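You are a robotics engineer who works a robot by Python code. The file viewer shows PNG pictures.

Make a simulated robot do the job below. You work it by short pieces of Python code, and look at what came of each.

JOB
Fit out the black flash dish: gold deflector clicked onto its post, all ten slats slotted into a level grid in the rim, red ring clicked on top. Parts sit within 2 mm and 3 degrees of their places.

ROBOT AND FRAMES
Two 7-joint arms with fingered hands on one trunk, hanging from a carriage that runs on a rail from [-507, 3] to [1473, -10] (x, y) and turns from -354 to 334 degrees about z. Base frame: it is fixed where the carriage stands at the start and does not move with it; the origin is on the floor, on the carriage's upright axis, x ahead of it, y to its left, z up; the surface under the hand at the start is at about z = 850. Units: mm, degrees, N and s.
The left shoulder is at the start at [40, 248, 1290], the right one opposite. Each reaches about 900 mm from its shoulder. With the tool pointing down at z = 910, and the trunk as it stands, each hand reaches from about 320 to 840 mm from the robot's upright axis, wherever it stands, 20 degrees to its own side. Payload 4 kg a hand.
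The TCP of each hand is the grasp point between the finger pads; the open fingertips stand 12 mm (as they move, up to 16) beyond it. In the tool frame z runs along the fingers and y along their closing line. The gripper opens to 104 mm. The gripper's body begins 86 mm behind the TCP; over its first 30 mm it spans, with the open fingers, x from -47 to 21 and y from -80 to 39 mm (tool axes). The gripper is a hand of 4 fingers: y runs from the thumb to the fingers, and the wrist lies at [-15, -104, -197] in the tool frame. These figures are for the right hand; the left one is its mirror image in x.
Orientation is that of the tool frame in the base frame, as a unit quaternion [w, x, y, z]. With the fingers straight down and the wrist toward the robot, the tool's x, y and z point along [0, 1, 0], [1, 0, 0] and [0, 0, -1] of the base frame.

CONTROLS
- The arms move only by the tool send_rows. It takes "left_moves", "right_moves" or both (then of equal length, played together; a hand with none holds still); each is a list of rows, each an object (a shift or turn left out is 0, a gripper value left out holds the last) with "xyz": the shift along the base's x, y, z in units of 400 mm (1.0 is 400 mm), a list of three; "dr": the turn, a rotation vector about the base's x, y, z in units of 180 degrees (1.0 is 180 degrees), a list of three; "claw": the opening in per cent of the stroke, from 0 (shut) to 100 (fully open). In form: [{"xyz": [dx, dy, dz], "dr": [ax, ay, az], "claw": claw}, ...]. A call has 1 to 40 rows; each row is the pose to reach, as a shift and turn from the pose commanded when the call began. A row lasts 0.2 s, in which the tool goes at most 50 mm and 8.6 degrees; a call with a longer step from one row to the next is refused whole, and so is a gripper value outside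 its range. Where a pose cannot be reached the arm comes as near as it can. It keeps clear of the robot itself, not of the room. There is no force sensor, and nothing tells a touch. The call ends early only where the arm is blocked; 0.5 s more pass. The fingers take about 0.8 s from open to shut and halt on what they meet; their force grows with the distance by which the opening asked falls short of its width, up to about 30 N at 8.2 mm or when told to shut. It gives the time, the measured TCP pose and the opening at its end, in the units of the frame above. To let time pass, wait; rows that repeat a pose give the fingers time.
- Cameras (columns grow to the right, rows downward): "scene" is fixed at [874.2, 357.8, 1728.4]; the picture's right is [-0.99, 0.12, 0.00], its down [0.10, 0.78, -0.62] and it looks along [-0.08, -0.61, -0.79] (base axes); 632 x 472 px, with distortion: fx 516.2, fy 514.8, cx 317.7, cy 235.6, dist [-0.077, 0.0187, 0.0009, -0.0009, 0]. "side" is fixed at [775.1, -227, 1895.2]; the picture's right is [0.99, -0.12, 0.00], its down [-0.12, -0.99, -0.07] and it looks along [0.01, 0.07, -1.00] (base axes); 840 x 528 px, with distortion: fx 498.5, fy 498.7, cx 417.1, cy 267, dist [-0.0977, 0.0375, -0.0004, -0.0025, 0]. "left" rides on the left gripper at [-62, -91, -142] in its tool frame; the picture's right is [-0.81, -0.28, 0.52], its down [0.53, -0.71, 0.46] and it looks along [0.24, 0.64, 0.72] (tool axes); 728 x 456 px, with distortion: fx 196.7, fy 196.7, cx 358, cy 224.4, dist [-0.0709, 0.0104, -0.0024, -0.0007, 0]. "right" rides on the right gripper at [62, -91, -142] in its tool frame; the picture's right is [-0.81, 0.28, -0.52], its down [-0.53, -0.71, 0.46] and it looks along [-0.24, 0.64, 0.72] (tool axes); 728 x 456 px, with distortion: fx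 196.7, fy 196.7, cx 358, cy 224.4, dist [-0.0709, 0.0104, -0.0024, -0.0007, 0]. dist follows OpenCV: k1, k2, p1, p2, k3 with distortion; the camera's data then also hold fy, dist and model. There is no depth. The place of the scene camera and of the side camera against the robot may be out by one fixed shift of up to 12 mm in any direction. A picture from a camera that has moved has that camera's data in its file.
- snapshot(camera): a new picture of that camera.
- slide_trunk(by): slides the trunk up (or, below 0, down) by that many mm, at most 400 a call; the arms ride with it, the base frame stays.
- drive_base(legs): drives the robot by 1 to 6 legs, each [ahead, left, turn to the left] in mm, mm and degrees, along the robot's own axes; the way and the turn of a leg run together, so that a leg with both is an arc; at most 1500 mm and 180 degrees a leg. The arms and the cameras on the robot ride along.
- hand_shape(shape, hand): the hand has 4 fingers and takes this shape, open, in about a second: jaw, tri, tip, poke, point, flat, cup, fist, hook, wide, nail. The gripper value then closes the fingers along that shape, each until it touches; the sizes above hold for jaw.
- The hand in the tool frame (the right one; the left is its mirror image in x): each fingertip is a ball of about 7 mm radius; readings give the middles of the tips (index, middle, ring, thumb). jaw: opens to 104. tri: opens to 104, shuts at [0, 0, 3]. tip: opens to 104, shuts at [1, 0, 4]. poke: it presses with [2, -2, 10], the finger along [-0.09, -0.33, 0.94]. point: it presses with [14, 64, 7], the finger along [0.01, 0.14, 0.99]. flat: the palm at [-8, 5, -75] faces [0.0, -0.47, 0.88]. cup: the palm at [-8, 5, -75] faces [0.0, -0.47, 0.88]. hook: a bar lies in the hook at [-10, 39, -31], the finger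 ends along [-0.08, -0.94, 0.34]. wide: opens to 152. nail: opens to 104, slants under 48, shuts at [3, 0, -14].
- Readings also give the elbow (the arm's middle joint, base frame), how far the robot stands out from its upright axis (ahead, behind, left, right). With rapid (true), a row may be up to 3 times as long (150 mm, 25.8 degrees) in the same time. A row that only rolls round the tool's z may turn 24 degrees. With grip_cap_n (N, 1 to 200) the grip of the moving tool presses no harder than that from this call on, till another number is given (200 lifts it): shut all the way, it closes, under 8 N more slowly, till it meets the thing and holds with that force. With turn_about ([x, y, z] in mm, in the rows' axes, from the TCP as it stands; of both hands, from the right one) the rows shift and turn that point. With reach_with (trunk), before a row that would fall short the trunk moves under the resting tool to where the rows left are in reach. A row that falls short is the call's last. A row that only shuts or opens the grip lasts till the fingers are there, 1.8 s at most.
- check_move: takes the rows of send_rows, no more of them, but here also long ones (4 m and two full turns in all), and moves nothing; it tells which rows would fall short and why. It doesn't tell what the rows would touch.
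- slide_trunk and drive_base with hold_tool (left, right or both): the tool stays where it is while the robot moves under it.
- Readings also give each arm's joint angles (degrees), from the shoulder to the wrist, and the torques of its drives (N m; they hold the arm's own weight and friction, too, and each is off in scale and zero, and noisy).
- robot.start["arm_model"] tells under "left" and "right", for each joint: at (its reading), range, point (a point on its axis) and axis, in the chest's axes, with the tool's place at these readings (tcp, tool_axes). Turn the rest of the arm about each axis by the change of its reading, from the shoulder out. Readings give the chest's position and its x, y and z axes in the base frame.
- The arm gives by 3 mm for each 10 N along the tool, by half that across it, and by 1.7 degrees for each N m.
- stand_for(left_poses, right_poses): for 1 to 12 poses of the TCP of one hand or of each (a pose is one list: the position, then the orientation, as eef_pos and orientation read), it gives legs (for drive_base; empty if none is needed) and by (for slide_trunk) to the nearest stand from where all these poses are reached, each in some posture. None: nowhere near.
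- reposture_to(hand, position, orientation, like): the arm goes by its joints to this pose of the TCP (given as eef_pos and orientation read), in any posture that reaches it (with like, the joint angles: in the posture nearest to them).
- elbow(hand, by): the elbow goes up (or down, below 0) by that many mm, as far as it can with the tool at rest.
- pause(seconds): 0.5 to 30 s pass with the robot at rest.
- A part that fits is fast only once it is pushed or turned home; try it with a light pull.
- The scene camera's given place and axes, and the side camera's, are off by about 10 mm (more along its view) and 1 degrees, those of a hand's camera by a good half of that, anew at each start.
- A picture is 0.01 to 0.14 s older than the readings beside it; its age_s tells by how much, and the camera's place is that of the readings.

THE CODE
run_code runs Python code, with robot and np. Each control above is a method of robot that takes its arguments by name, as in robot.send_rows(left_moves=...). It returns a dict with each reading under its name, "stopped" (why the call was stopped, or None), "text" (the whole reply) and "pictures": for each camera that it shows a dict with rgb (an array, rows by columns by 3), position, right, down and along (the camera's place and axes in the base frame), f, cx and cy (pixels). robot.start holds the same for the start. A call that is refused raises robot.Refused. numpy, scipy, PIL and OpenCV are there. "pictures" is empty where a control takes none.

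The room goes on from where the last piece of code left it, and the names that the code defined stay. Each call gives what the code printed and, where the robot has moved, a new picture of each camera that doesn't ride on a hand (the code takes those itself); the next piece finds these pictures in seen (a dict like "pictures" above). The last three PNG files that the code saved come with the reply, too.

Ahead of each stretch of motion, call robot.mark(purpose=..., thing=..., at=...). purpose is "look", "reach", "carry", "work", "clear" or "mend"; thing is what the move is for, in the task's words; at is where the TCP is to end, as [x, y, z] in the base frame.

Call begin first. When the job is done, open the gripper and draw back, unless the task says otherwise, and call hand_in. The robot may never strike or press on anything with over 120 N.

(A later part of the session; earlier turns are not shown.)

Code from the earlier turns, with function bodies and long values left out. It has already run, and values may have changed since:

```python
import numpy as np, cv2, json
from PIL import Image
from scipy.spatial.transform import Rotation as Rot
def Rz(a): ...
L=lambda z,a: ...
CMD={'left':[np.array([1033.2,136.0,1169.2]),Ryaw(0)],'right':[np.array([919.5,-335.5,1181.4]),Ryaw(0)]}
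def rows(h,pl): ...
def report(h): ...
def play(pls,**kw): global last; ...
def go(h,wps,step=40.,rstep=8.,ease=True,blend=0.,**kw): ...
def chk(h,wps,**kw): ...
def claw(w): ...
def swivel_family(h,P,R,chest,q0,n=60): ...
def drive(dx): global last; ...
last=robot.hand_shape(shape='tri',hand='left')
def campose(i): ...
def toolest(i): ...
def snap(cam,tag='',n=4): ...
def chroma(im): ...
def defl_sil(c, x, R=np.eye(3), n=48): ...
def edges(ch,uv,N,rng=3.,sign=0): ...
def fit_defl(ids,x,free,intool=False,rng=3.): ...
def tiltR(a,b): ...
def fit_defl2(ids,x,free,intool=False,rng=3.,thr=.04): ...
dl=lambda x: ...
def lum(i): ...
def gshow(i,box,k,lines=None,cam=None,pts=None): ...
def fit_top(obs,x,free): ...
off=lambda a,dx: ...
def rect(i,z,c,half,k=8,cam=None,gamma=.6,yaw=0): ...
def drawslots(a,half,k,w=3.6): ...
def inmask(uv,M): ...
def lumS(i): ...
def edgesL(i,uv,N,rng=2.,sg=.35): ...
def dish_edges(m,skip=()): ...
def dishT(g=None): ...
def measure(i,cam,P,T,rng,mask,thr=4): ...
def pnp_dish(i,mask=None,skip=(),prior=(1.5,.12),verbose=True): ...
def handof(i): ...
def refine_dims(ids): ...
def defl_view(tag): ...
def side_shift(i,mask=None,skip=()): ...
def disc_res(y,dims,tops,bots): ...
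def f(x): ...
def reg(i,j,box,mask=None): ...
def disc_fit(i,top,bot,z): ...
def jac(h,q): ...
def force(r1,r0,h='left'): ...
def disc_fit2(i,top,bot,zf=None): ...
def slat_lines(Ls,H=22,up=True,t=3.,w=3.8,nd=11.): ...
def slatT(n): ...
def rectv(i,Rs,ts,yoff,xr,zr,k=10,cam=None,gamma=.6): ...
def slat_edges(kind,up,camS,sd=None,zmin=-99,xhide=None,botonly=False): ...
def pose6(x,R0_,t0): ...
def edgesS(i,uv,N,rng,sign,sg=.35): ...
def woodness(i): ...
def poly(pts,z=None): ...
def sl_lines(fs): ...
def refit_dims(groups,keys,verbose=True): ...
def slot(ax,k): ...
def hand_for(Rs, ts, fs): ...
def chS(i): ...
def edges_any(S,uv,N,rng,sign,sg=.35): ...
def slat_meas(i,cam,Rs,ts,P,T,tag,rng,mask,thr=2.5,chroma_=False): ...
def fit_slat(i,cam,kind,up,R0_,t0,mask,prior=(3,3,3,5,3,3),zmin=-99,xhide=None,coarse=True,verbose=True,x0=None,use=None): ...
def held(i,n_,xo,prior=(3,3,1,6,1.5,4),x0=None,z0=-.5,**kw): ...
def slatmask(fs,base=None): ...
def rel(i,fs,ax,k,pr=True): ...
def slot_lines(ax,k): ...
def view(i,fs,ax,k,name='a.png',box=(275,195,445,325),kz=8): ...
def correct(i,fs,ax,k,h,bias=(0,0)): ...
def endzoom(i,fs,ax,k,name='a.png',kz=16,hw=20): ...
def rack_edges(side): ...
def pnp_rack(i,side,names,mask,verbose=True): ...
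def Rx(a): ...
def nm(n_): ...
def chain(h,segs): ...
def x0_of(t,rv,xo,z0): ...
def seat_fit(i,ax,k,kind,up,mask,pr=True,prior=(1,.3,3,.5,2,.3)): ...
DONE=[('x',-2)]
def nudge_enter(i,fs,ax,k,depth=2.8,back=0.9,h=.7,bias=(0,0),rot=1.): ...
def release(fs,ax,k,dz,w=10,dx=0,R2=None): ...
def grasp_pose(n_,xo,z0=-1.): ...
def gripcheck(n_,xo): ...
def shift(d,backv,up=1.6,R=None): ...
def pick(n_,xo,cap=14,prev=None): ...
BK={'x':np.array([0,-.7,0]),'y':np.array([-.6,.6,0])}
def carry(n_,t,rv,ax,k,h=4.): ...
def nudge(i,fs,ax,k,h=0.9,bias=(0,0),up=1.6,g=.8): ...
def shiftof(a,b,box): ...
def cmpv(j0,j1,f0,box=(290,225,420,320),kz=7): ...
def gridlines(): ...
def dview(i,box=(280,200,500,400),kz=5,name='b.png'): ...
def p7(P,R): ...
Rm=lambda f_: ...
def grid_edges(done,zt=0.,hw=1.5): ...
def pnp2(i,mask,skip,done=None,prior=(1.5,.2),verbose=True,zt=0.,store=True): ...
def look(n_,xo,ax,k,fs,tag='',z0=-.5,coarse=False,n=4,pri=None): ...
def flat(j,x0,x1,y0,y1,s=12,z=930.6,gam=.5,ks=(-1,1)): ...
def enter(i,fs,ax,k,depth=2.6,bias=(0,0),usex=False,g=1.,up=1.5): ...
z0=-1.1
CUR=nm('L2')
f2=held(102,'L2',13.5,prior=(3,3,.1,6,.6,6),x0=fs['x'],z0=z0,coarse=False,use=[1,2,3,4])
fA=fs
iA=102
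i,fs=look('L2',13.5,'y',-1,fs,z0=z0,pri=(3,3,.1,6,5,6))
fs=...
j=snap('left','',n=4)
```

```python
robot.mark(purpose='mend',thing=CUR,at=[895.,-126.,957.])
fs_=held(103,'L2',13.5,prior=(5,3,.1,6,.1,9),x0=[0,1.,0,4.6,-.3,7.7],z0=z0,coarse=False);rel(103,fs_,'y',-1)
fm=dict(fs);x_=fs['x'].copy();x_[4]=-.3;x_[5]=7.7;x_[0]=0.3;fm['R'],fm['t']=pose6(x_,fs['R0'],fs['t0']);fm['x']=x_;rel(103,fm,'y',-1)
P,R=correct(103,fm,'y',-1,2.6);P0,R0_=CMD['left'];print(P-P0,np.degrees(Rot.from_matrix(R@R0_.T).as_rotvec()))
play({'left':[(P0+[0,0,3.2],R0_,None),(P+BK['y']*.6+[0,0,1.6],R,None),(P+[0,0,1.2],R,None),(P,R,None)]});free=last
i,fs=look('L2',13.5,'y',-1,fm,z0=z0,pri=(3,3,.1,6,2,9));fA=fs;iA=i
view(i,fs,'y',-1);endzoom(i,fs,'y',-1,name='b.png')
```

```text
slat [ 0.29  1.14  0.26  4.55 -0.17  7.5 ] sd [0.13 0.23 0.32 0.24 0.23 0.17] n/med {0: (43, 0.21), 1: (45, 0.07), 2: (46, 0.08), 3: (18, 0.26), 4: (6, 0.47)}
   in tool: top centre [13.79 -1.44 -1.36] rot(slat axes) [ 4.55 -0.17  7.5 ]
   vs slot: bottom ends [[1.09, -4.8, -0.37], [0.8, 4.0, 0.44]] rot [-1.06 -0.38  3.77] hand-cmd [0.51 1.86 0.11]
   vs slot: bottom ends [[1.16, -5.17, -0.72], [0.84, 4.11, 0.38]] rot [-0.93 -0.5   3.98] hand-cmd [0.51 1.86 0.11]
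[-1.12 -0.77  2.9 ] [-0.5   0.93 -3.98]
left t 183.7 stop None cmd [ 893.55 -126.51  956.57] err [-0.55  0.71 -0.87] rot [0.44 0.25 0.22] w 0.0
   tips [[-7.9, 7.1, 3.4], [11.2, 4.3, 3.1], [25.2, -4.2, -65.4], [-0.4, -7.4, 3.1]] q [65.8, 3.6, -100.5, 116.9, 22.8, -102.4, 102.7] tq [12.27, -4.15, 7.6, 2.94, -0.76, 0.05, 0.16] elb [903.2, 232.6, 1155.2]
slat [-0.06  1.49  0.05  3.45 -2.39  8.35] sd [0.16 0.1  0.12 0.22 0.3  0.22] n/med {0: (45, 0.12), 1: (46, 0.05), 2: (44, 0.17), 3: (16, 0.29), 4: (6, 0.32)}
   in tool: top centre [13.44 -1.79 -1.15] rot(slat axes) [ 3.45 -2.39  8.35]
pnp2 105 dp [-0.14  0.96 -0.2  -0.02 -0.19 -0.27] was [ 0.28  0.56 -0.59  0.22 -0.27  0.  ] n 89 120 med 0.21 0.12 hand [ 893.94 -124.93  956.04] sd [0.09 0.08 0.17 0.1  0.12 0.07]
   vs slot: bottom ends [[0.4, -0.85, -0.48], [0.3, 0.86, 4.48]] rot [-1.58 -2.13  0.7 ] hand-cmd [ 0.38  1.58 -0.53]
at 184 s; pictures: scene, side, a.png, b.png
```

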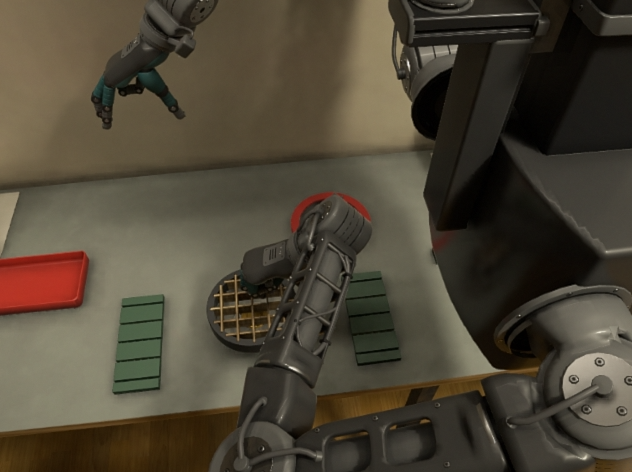

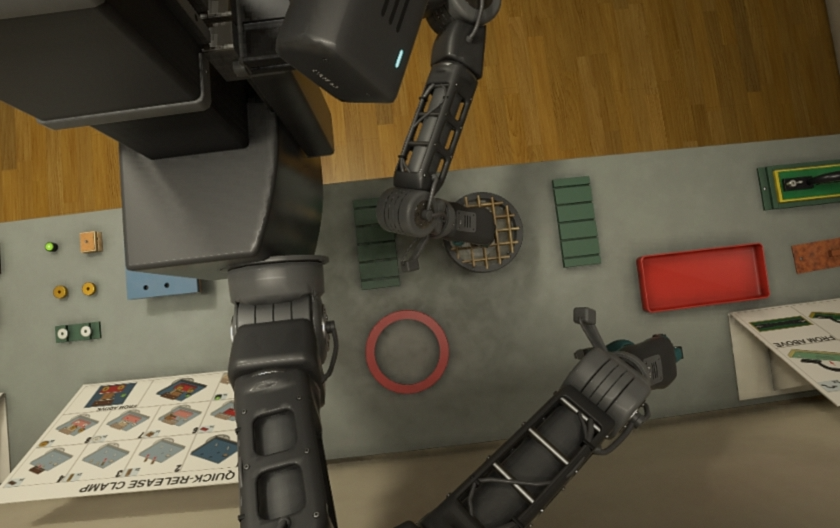

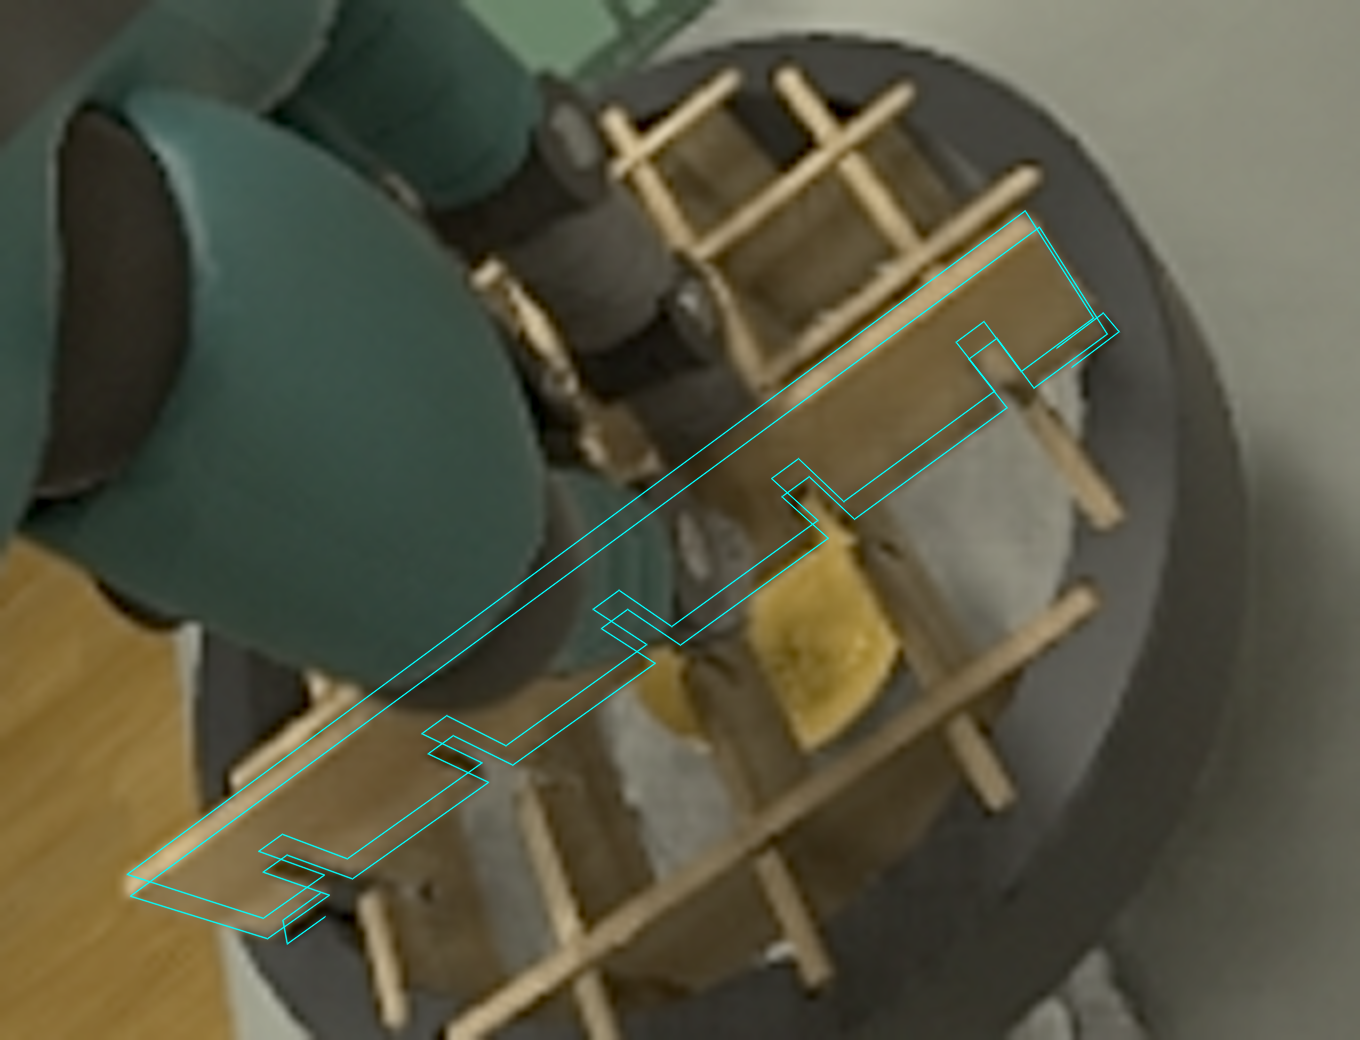

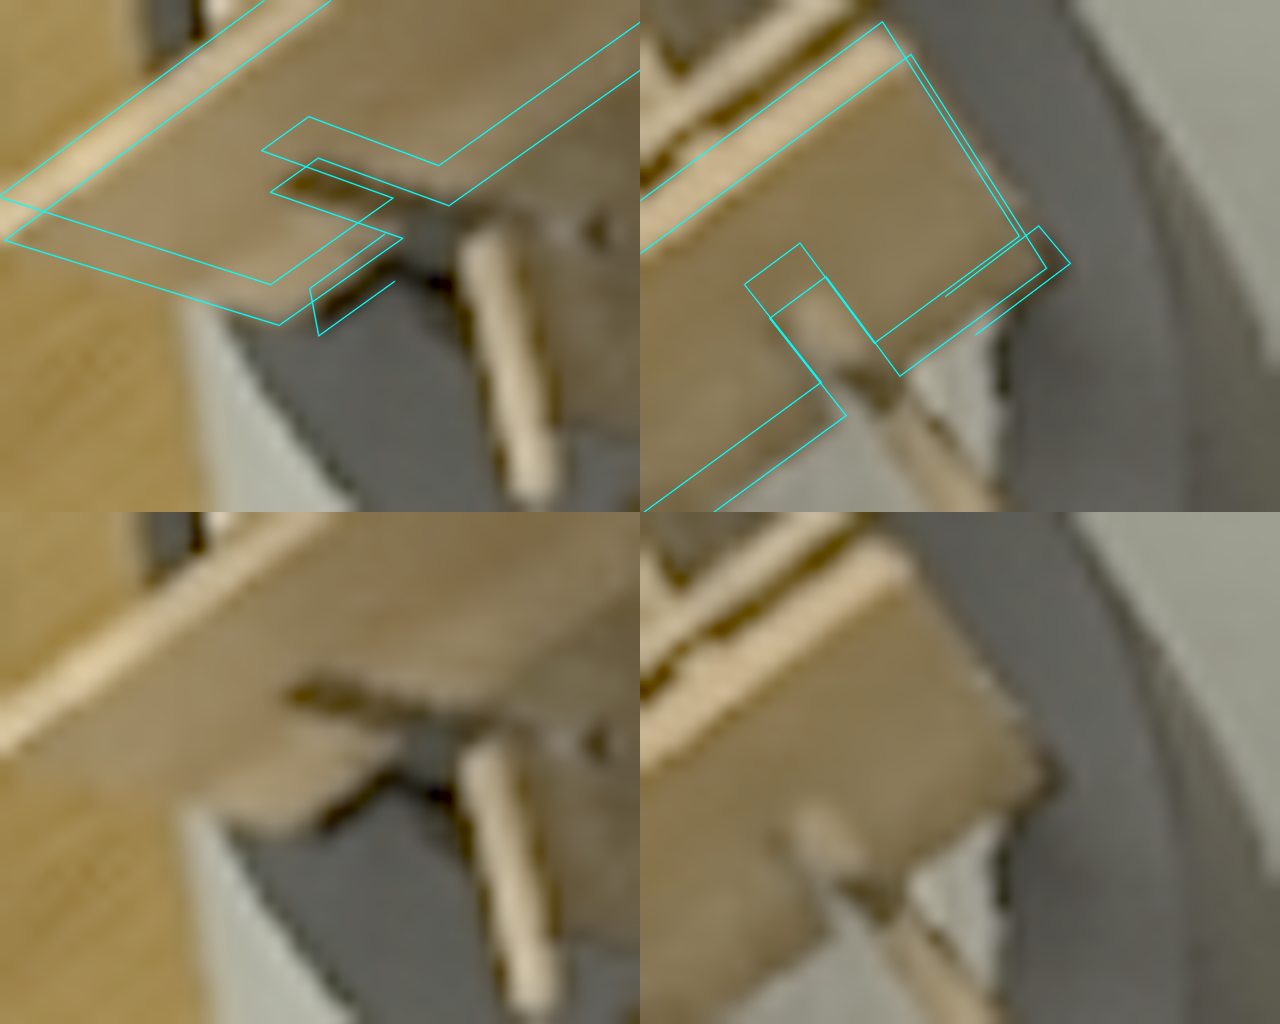

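```python
robot.mark(purpose='work',thing=CUR,at=[894.,-126.,943.])
P,R=CMD['left'];R1=Rz(-.25)@R
play({'left':[(P+[-.2,0,-.5],R1,None),(P+[-.25,0,-1.9],R1,None)]});print(force(last,free))
i,fs=look('L2',13.5,'y',-1,fs,z0=z0,pri=(3,3,.1,6,3,9))
cmpv(iA,i,fA,(280,210,440,330),6);endzoom(i,fs,'y',-1)
```

```text
left t 184.4 stop None cmd [ 893.3  -126.51  954.67] err [0.1  0.31 0.13] rot [ 0.39  0.33 -0.18] w 0.0
   tips [[-7.9, 7.1, 3.4], [11.2, 4.3, 3.1], [25.2, -4.2, -65.4], [0.8, -7.6, 3.3]] q [65.8, 3.8, -100.7, 117.0, 22.6, -101.9, 102.4] tq [13.14, -3.03, 7.75, 3.02, -0.68, 0.07, 0.19] elb [902.3, 233.8, 1152.2]
[ 0.31  0.21 -0.1 ]
slat [ 0.2   1.43  0.03  3.45 -2.01  7.77] sd [0.12 0.09 0.1  0.21 0.25 0.18] n/med {0: (44, 0.13), 1: (47, 0.07), 2: (43, 0.12), 3: (15, 0.19), 4: (6, 0.1)}
   in tool: top centre [13.7  -1.73 -1.13] rot(slat axes) [ 3.45 -2.01  7.77]
pnp2 106 dp [ 0.65  0.05 -0.12  0.07 -0.28 -0.24] was [ 1.23 -0.44 -0.23  0.4  -0.13 -0.  ] n 94 126 med 0.21 0.12 hand [ 893.62 -125.1   954.53] sd [0.09 0.08 0.16 0.1  0.12 0.07]
   vs slot: bottom ends [[0.32, 0.57, -1.68], [0.25, -0.41, 2.65]] rot [-1.61 -1.85 -0.44] hand-cmd [ 0.31  1.41 -0.14]
at 184 s; pictures: scene, side, b.png, a.png
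```

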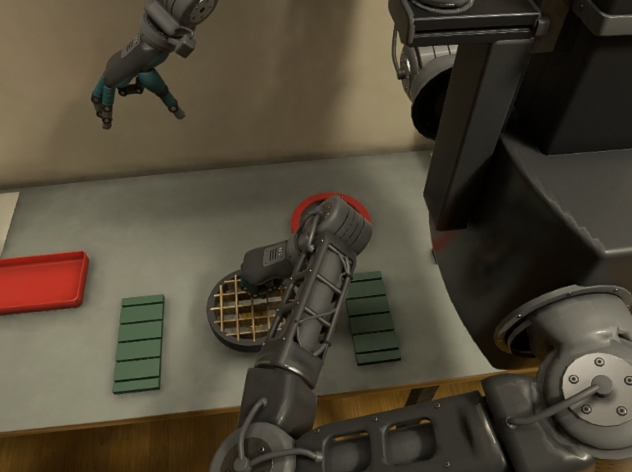

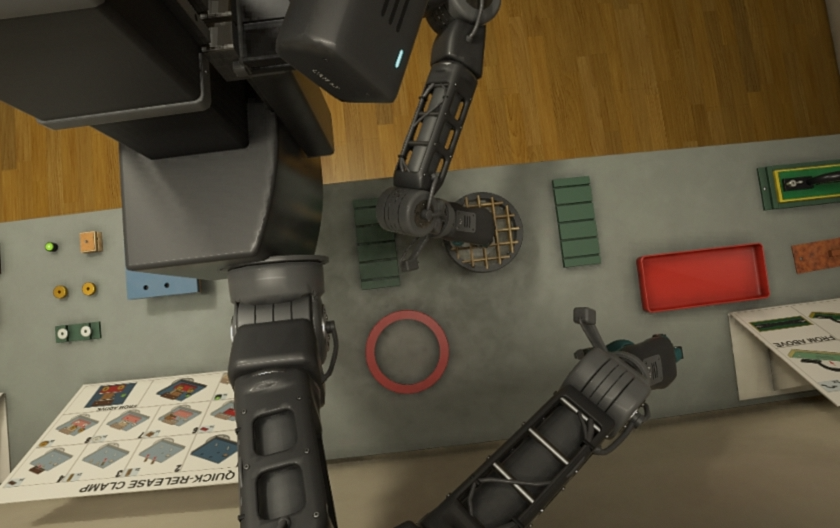

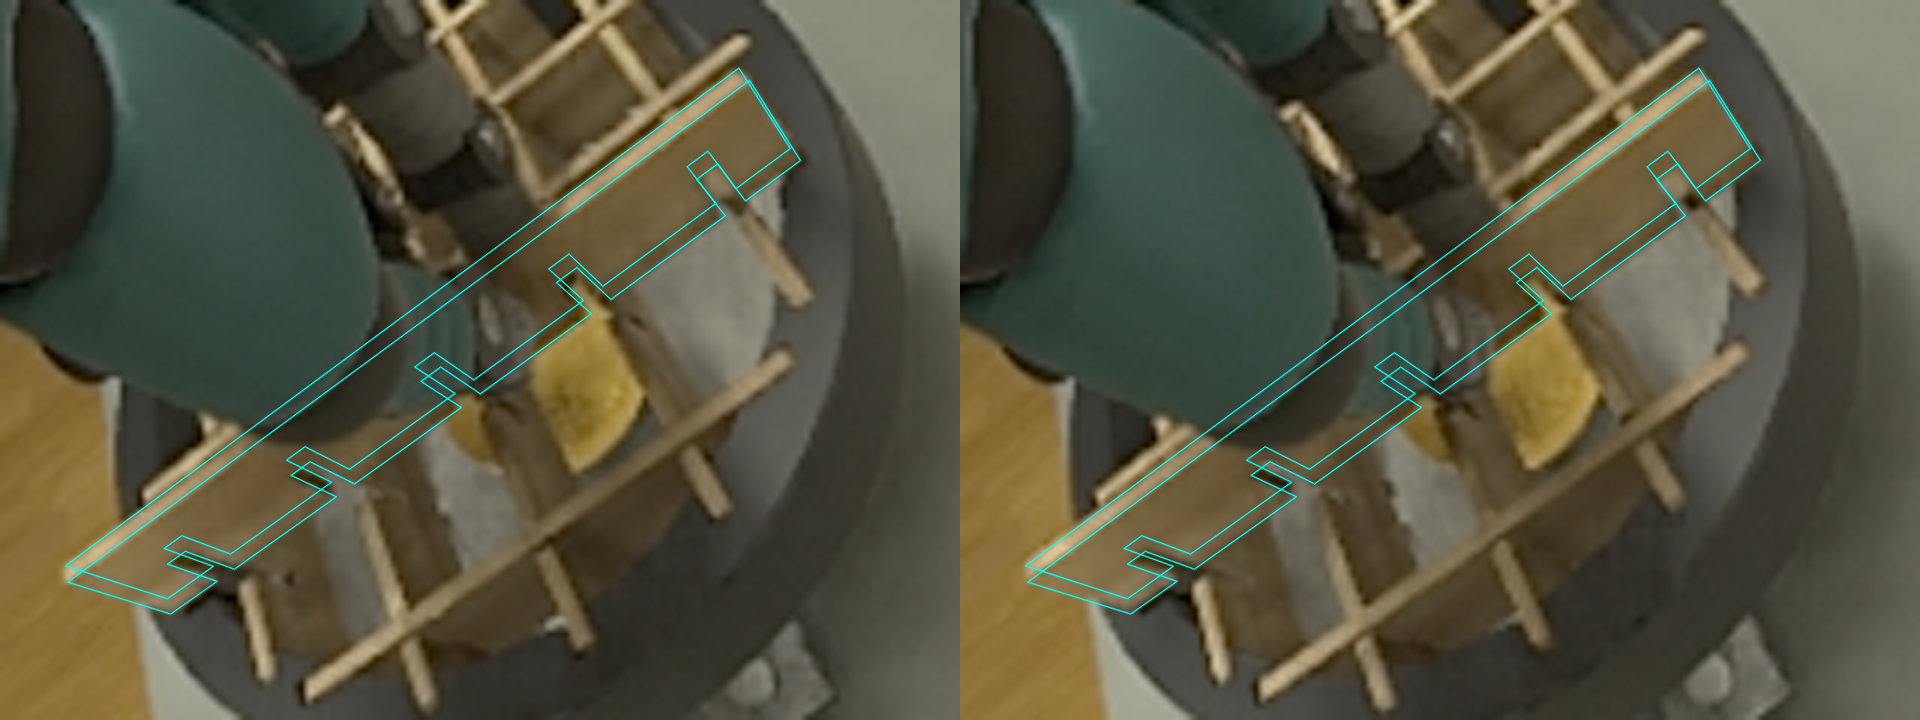

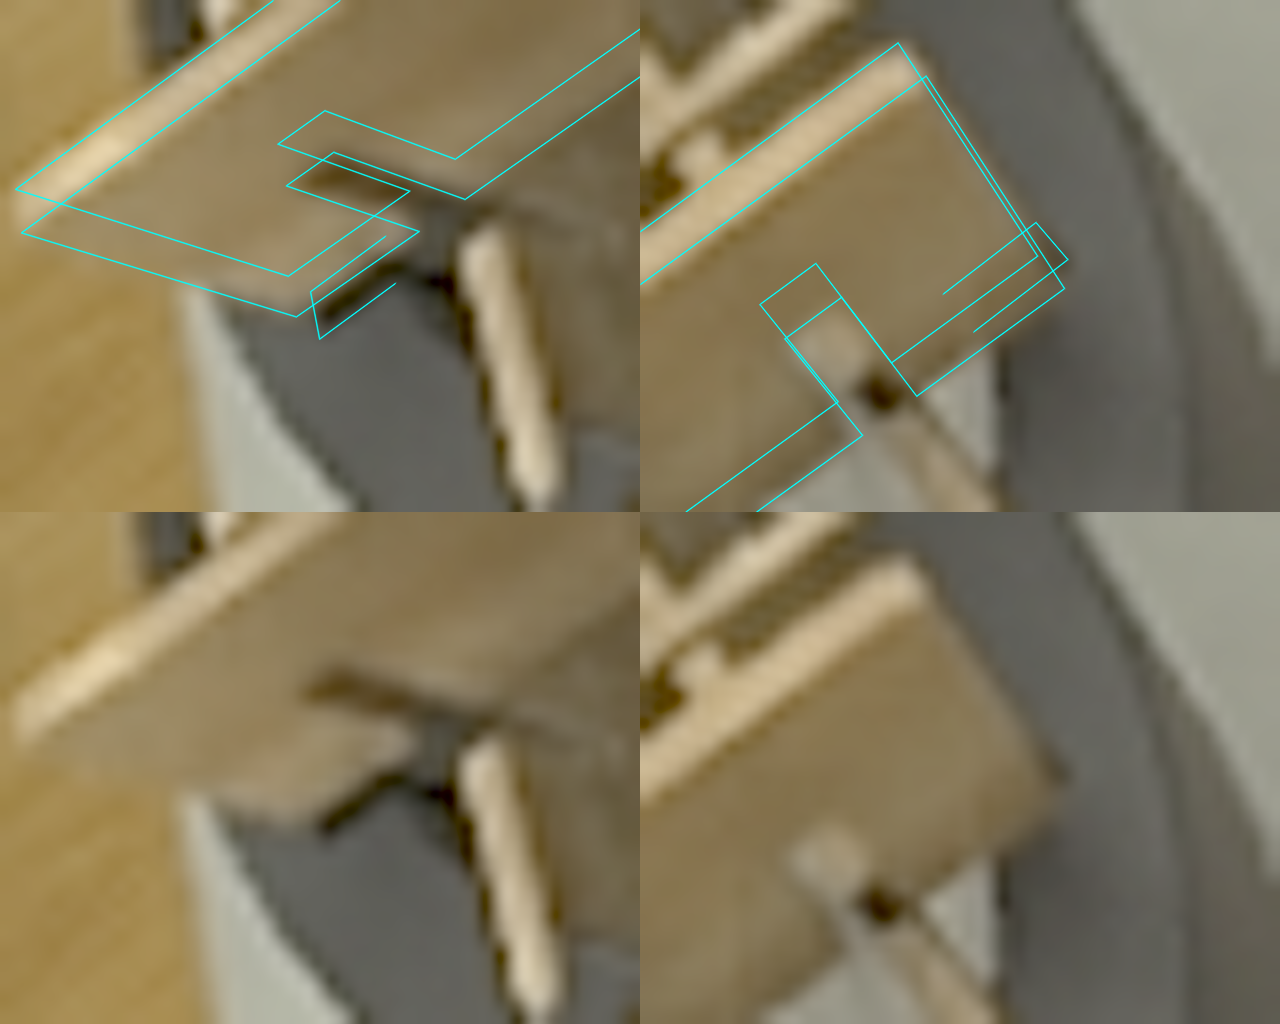

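```python
for j in(105,106):
    for zz,pri in((-2,(3,3,3,6,5,9)),(-2.,(3,3,.05,6,5,9)),(-2.7,(3,3,.05,6,5,9))):
        f_=held(j,'L2',13.5,prior=pri,x0=[0,2,0,3.3,-1.3,7.3],z0=zz,coarse=False,verbose=False);rel(j,f_,'y',-1)
Image.fromarray(np.hstack([flat(j,880,912,-185,-36,s=9) for j in(102,105,106)])).save('b.png')
```

```text
in tool: top centre [13.57 -3.49 -3.52] rot(slat axes) [ 2.64 -0.4   6.91]
   vs slot: bottom ends [[-0.12, 2.52, 4.0], [-0.13, 0.62, 4.43]] rot [-2.26 -0.17 -0.82] hand-cmd [0.63 1.58 1.37]
   in tool: top centre [13.5  -2.41 -2.01] rot(slat axes) [ 3.16 -1.72  7.87]
   vs slot: bottom ends [[0.23, 0.31, 1.08], [0.18, 0.84, 4.5]] rot [-1.83 -1.47  0.2 ] hand-cmd [0.63 1.58 1.37]
   in tool: top centre [13.55 -2.89 -2.7 ] rot(slat axes) [ 2.9  -1.05  7.36]
   vs slot: bottom ends [[0.05, 1.38, 2.5], [0.03, 0.63, 4.39]] rot [-2.05 -0.8  -0.34] hand-cmd [0.63 1.58 1.37]
   in tool: top centre [13.75 -2.37 -2.02] rot(slat axes) [ 3.11 -1.34  7.28]
   vs slot: bottom ends [[0.17, 1.76, -0.09], [0.12, -0.45, 2.71]] rot [-1.9  -1.19 -0.97] hand-cmd [ 0.31  1.41 -0.14]
   in tool: top centre [13.75 -2.36 -2.  ] rot(slat axes) [ 3.12 -1.36  7.29]
   vs slot: bottom ends [[0.17, 1.74, -0.12], [0.12, -0.45, 2.71]] rot [-1.89 -1.2  -0.95] hand-cmd [ 0.31  1.41 -0.14]
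   in tool: top centre [13.76 -2.85 -2.7 ] rot(slat axes) [ 2.86 -0.9   6.95]
   vs slot: bottom ends [[0.06, 2.6, 1.05], [0.02, -0.42, 2.84]] rot [-2.12 -0.74 -1.31] hand-cmd [ 0.31  1.41 -0.14]
at 184 s; pictures: b.png
```

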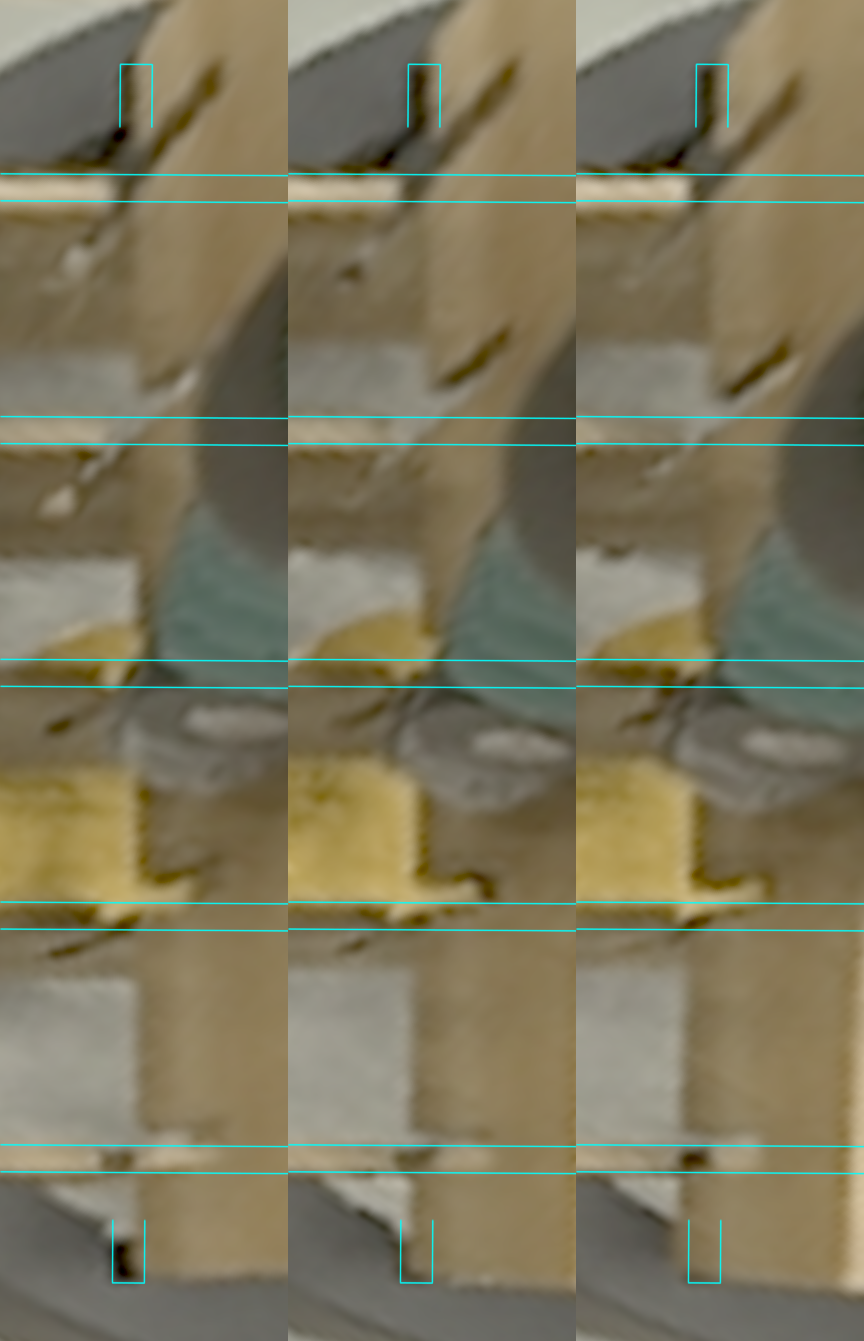

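```python
z0=-2.2;fs=held(106,'L2',13.5,prior=(3,3,.05,6,5,9),x0=[0,2,0,3.3,-1.3,7.3],z0=z0,coarse=False);fA=fs;iA=106
P,R=CMD['left'];R1=Rz(.85)@R;P1=P+[1.05,-.1,0]
play({'left':[(P+[.6,0,1.3],Rz(.6)@R,None),(P1+[0,0,1.1],R1,None),(P1+[0,0,0],R1,None),(P1+[0,0,-1.7],R1,None)]});print(force(last,free))
i,fs=look('L2',13.5,'y',-1,fs,z0=z0,pri=(3,3,.05,6,3,9))
cmpv(iA,i,fA,(280,210,440,330),6);endzoom(i,fs,'y',-1)
```

```text
slat [ 0.25  2.2  -0.    3.05 -1.21  7.17] sd [0.12 0.06 0.05 0.2  0.22 0.15] n/med {0: (44, 0.13), 1: (48, 0.08), 2: (43, 0.11), 3: (15, 0.19), 4: (6, 0.05)}
   in tool: top centre [13.75 -2.5  -2.2 ] rot(slat axes) [ 3.05 -1.21  7.17]
left t 185.4 stop None cmd [ 894.35 -126.61  952.97] err [ 0.25  0.81 -0.37] rot [0.33 0.18 0.18] w 0.0
   tips [[-8.8, 6.0, 4.2], [11.2, 4.3, 3.1], [25.2, -4.2, -65.4], [0.8, -7.6, 3.3]] q [65.4, 3.5, -100.6, 116.4, 22.4, -102.4, 102.9] tq [12.89, -3.56, 7.81, 2.99, -0.69, 0.08, 0.13] elb [903.8, 234.0, 1149.7]
[0.04 0.21 0.1 ]
slat [ 0.2   2.1   0.    3.06 -1.82  7.34] sd [0.13 0.06 0.05 0.2  0.23 0.16] n/med {0: (45, 0.08), 1: (48, 0.06), 2: (42, 0.09), 3: (16, 0.31), 4: (6, 0.09)}
   in tool: top centre [13.7 -2.4 -2.2] rot(slat axes) [ 3.06 -1.82  7.34]
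pnp2 107 dp [-0.02  2.39 -0.39  0.13 -0.3  -0.31] was [ 0.57  1.86 -0.49  0.48 -0.1   0.  ] n 89 125 med 0.23 0.1 hand [ 894.64 -125.1   952.56] sd [0.1  0.08 0.16 0.1  0.12 0.07]
   vs slot: bottom ends [[0.33, -0.31, -2.38], [0.27, 0.06, 1.42]] rot [-2.04 -1.63  0.13] hand-cmd [ 0.28  1.51 -0.41]
at 185 s; pictures: scene, side, b.png, a.png
```

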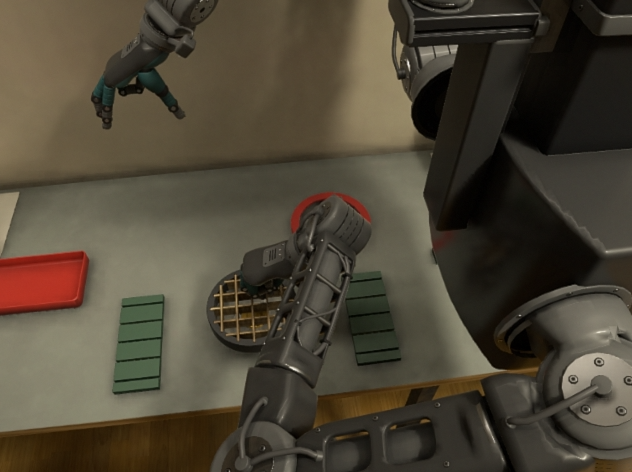

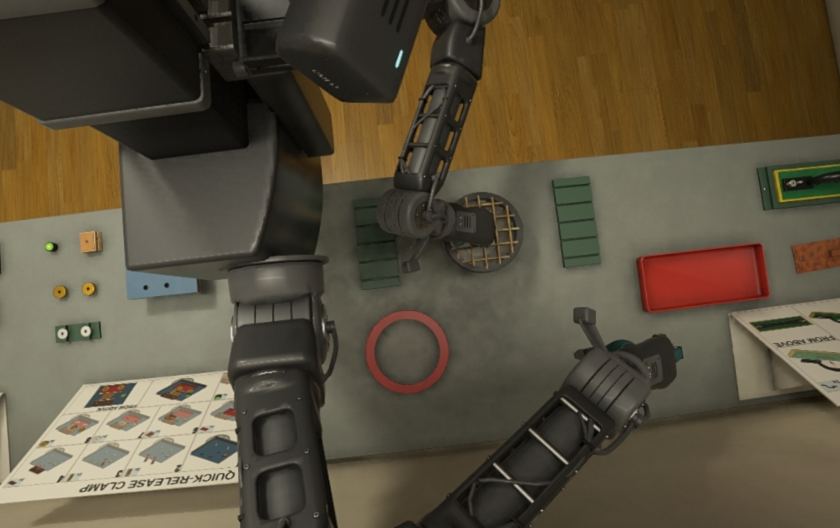

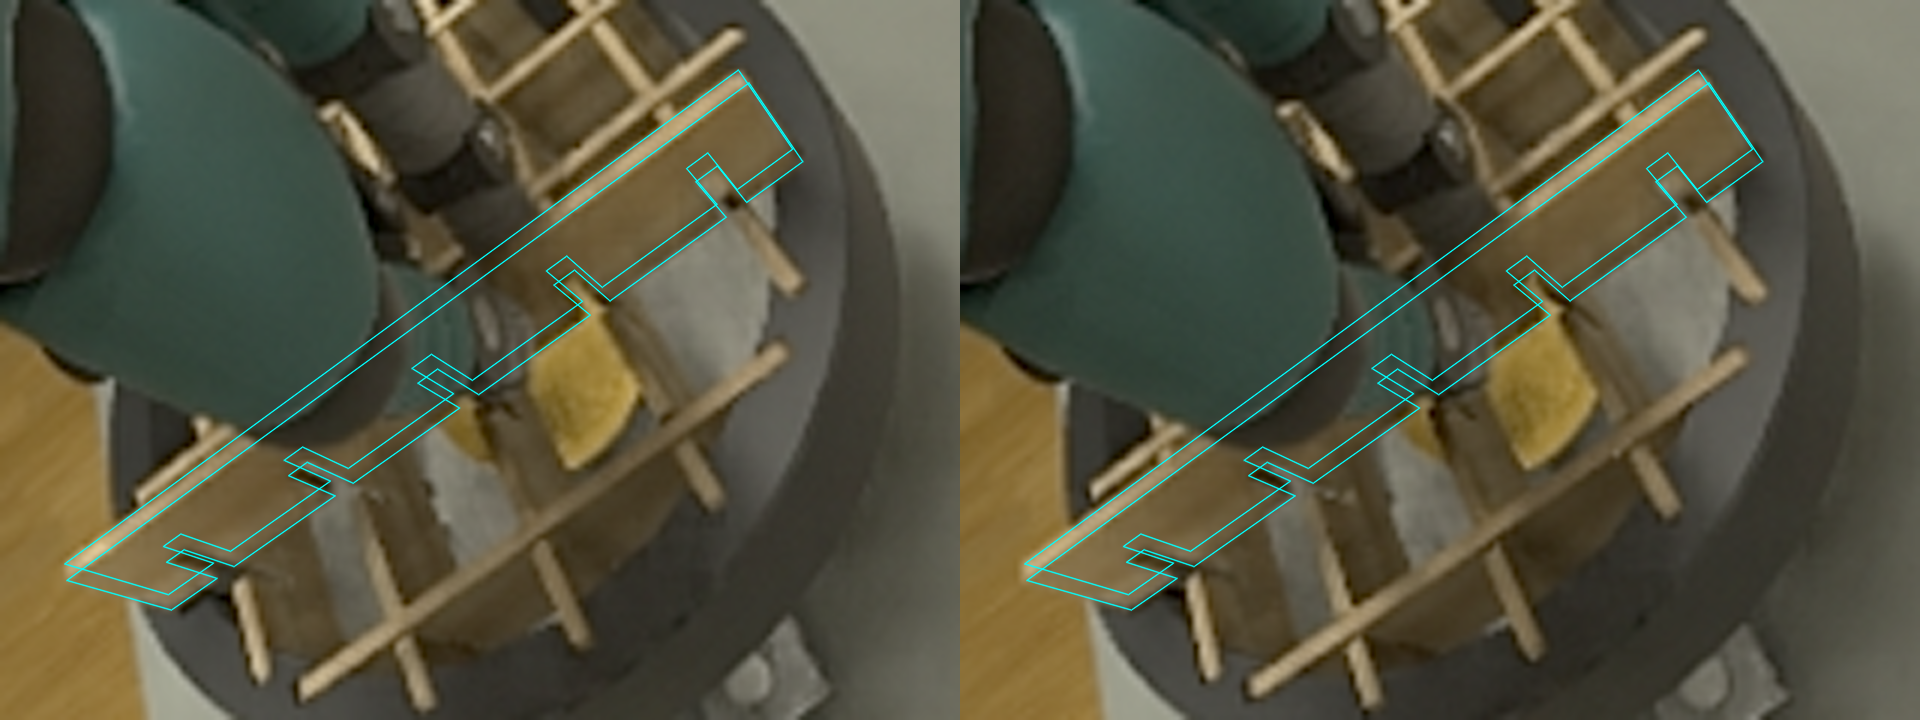

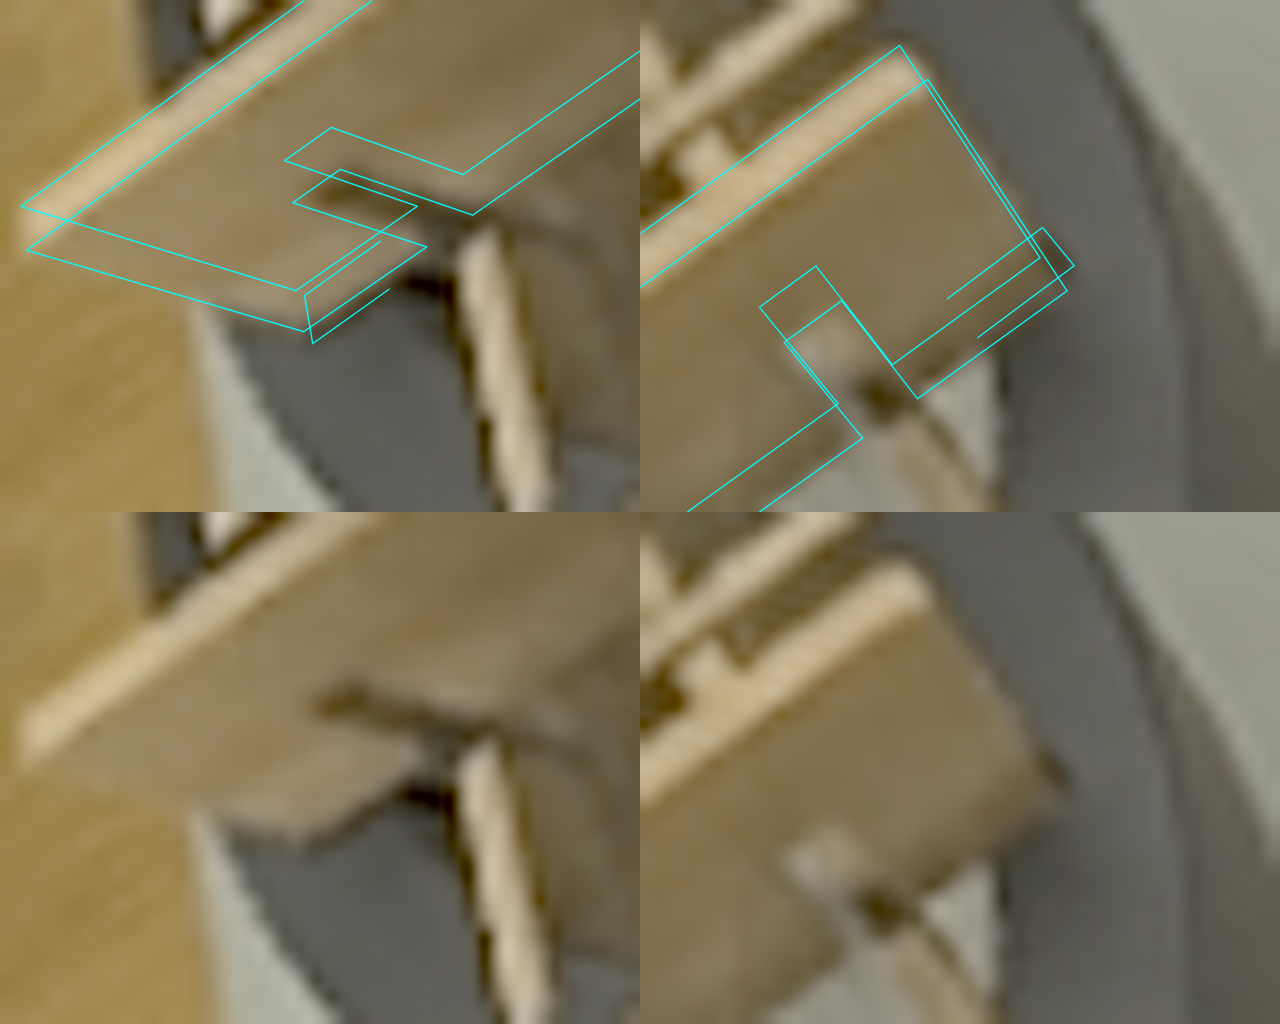

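```python
P,R=CMD['left']
play({'left':[(P+[0,0,-1.3],R,None),(P+[0,0,-3.6],R,None)]});print(force(last,free))
i,fs=look('L2',13.5,'y',-1,fs,z0=z0,pri=(3,3,.05,6,3,9))
cmpv(iA,i,fA,(280,210,440,330),6);endzoom(i,fs,'y',-1)
```

```text
left t 186.1 stop None cmd [ 894.35 -126.61  949.37] err [ 0.95 -0.29 -2.27] rot [0.33 0.18 0.18] w 0.0
   tips [[-8.8, 6.0, 4.2], [11.2, 4.3, 3.1], [25.2, -4.2, -65.4], [0.8, -7.6, 3.3]] q [65.1, 3.5, -101.0, 116.0, 22.0, -102.0, 103.0] tq [12.33, -4.24, 7.4, 2.86, -0.72, 0.03, 0.21] elb [901.9, 233.2, 1150.3]
[ 0.05 -0.06 -0.29]
slat [ 0.39  1.69  0.01  3.49 -5.11  7.02] sd [0.14 0.06 0.05 0.2  0.25 0.17] n/med {0: (44, 0.09), 1: (48, 0.07), 2: (45, 0.12), 3: (16, 0.18), 4: (6, 0.2)}
   in tool: top centre [13.89 -1.99 -2.21] rot(slat axes) [ 3.49 -5.11  7.02]
pnp2 108 dp [ 0.31  0.87  0.86  0.2  -0.29 -0.29] was [ 0.86  0.42  0.67  0.55 -0.26  0.  ] n 90 127 med 0.19 0.14 hand [ 895.2  -125.48  948.6 ] sd [0.1  0.08 0.15 0.1  0.13 0.07]
   vs slot: bottom ends [[1.79, -1.07, -10.2], [1.27, -0.92, 1.64]] rot [-1.78 -5.08 -0.02] hand-cmd [ 0.84  1.14 -0.77]
at 186 s; pictures: scene, side, b.png, a.png
```

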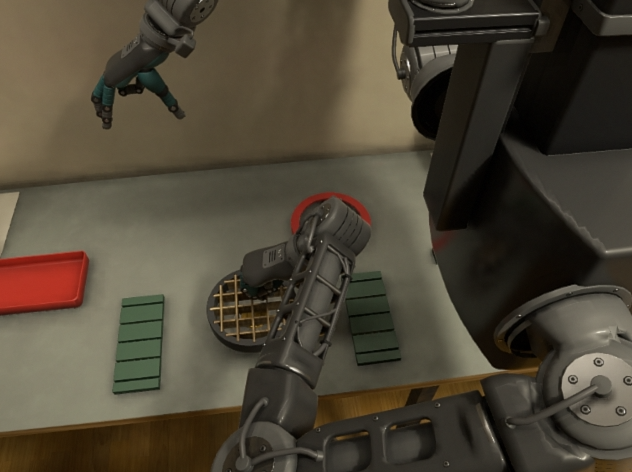

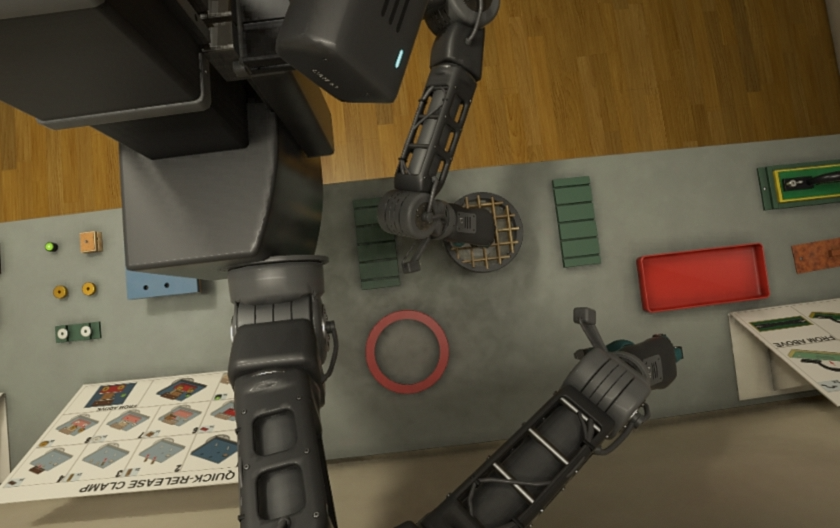

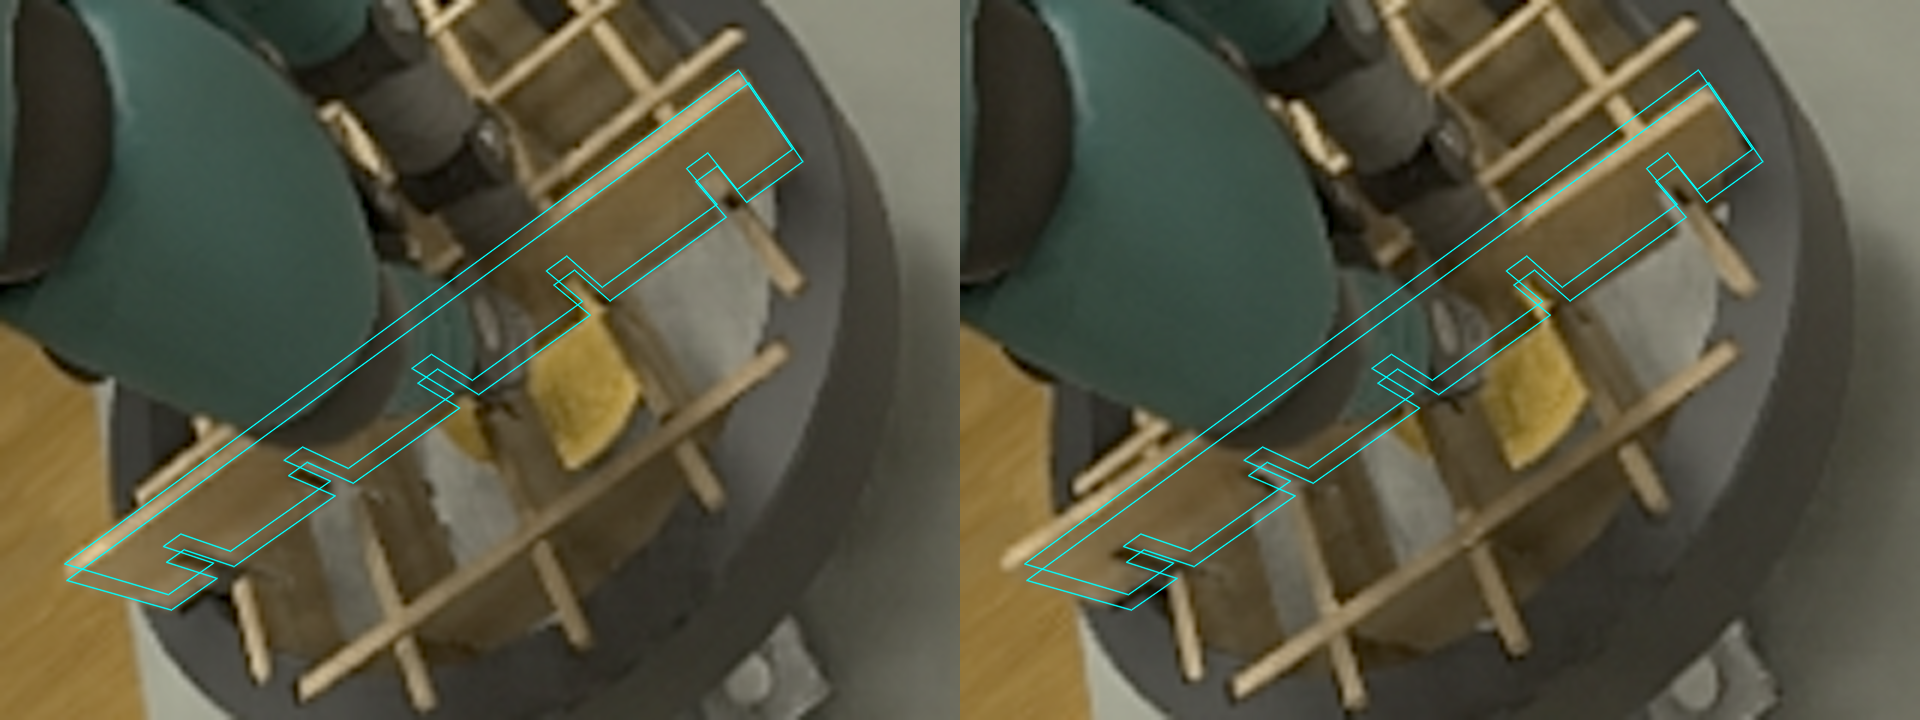

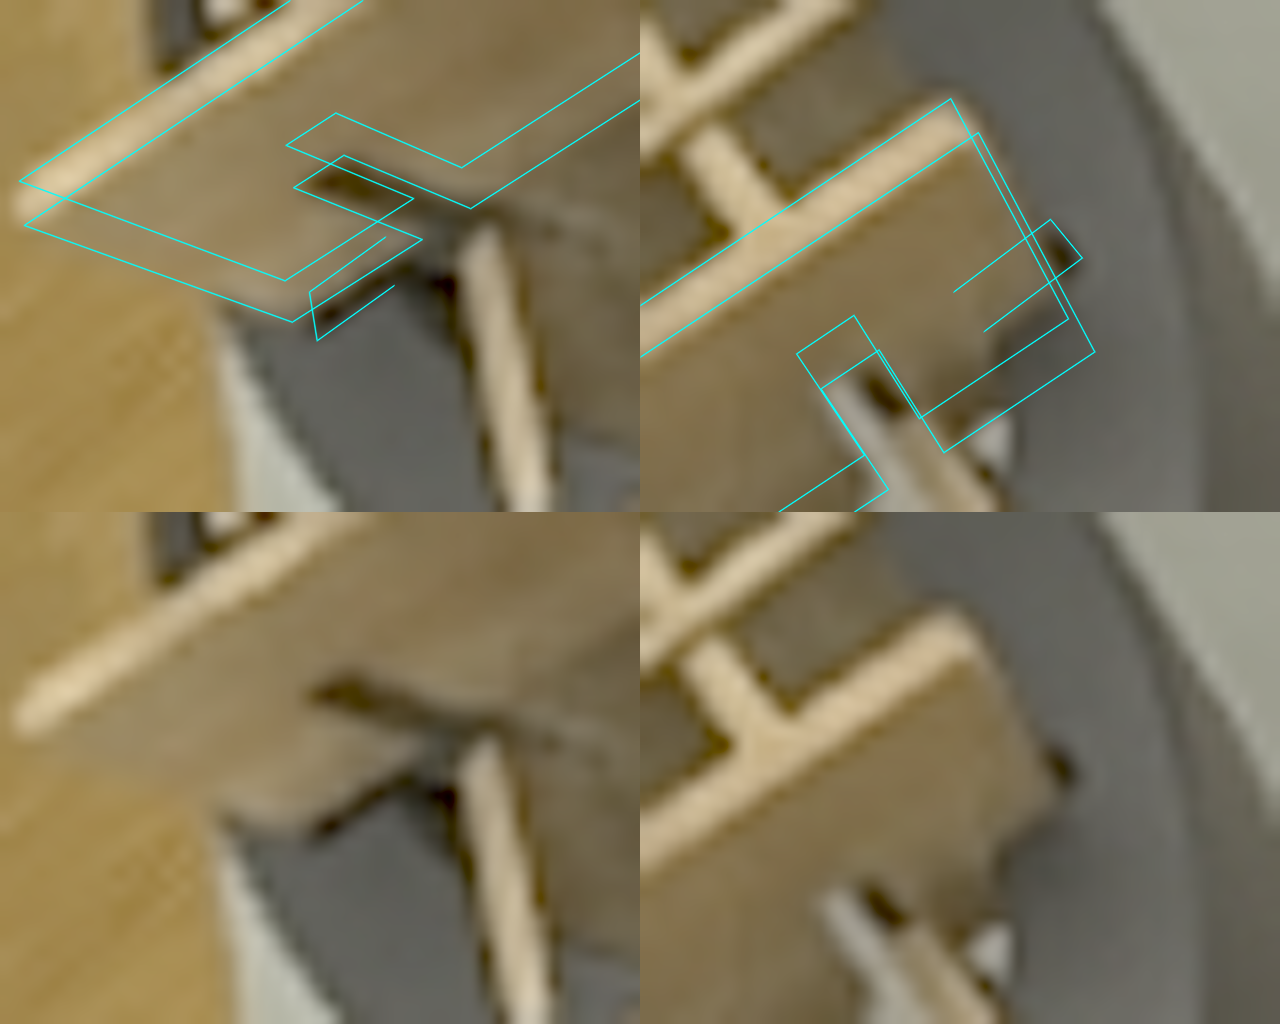

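```python
P,R=CMD['left'];R1=Rz(.45)@R;P1=P+[-1.0,-1.1,0]
play({'left':[(P+[-.4,-.4,1.8],Rz(.2)@R,None),(P1+[0,0,2.2],R1,None),(P1+[0,0,1.4],R1,None),(P1+[0,0,.3],R1,None)]});print(force(last,free))
i,fs=look('L2',13.5,'y',-1,fs,z0=z0,pri=(3,3,.05,6,6,9))
cmpv(108,i,fA,(280,210,440,330),6);endzoom(i,fs,'y',-1)
```

```text
left t 187.8 stop None cmd [ 893.35 -127.71  949.67] err [ 0.55  0.51 -1.87] rot [0.06 0.28 0.37] w 0.0
   tips [[-8.8, 6.0, 4.2], [9.1, 3.9, 4.1], [25.2, -4.2, -65.4], [1.9, -6.9, 2.4]] q [64.7, 3.3, -100.9, 116.0, 21.6, -102.5, 103.7] tq [11.85, -5.25, 7.21, 4.15, -0.42, 0.52, 0.17] elb [899.0, 232.8, 1146.8]
[-2.64 -1.08  0.23]
slat [ 1.09  2.94 -0.   -0.93 -0.36  6.47] sd [0.13 0.06 0.05 0.2  0.19 0.13] n/med {0: (45, 0.07), 1: (48, 0.07), 2: (42, 0.08), 3: (17, 0.16), 4: (6, 0.07)}
   in tool: top centre [14.59 -3.24 -2.2 ] rot(slat axes) [-0.93 -0.36  6.47]
pnp2 109 dp [ 0.11  1.31 -0.53  0.15 -0.17 -0.19] was [ 0.55  0.93 -0.82  0.5  -0.32  0.  ] n 94 129 med 0.27 0.14 hand [ 893.35 -126.28  948.77] sd [0.09 0.08 0.16 0.09 0.12 0.07]
   vs slot: bottom ends [[-0.75, 0.5, -3.93], [-0.75, 0.46, -4.74]] rot [-5.78  0.35 -0.  ] hand-cmd [-0.    1.44 -0.91]
at 188 s; pictures: scene, side, b.png, a.png
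```

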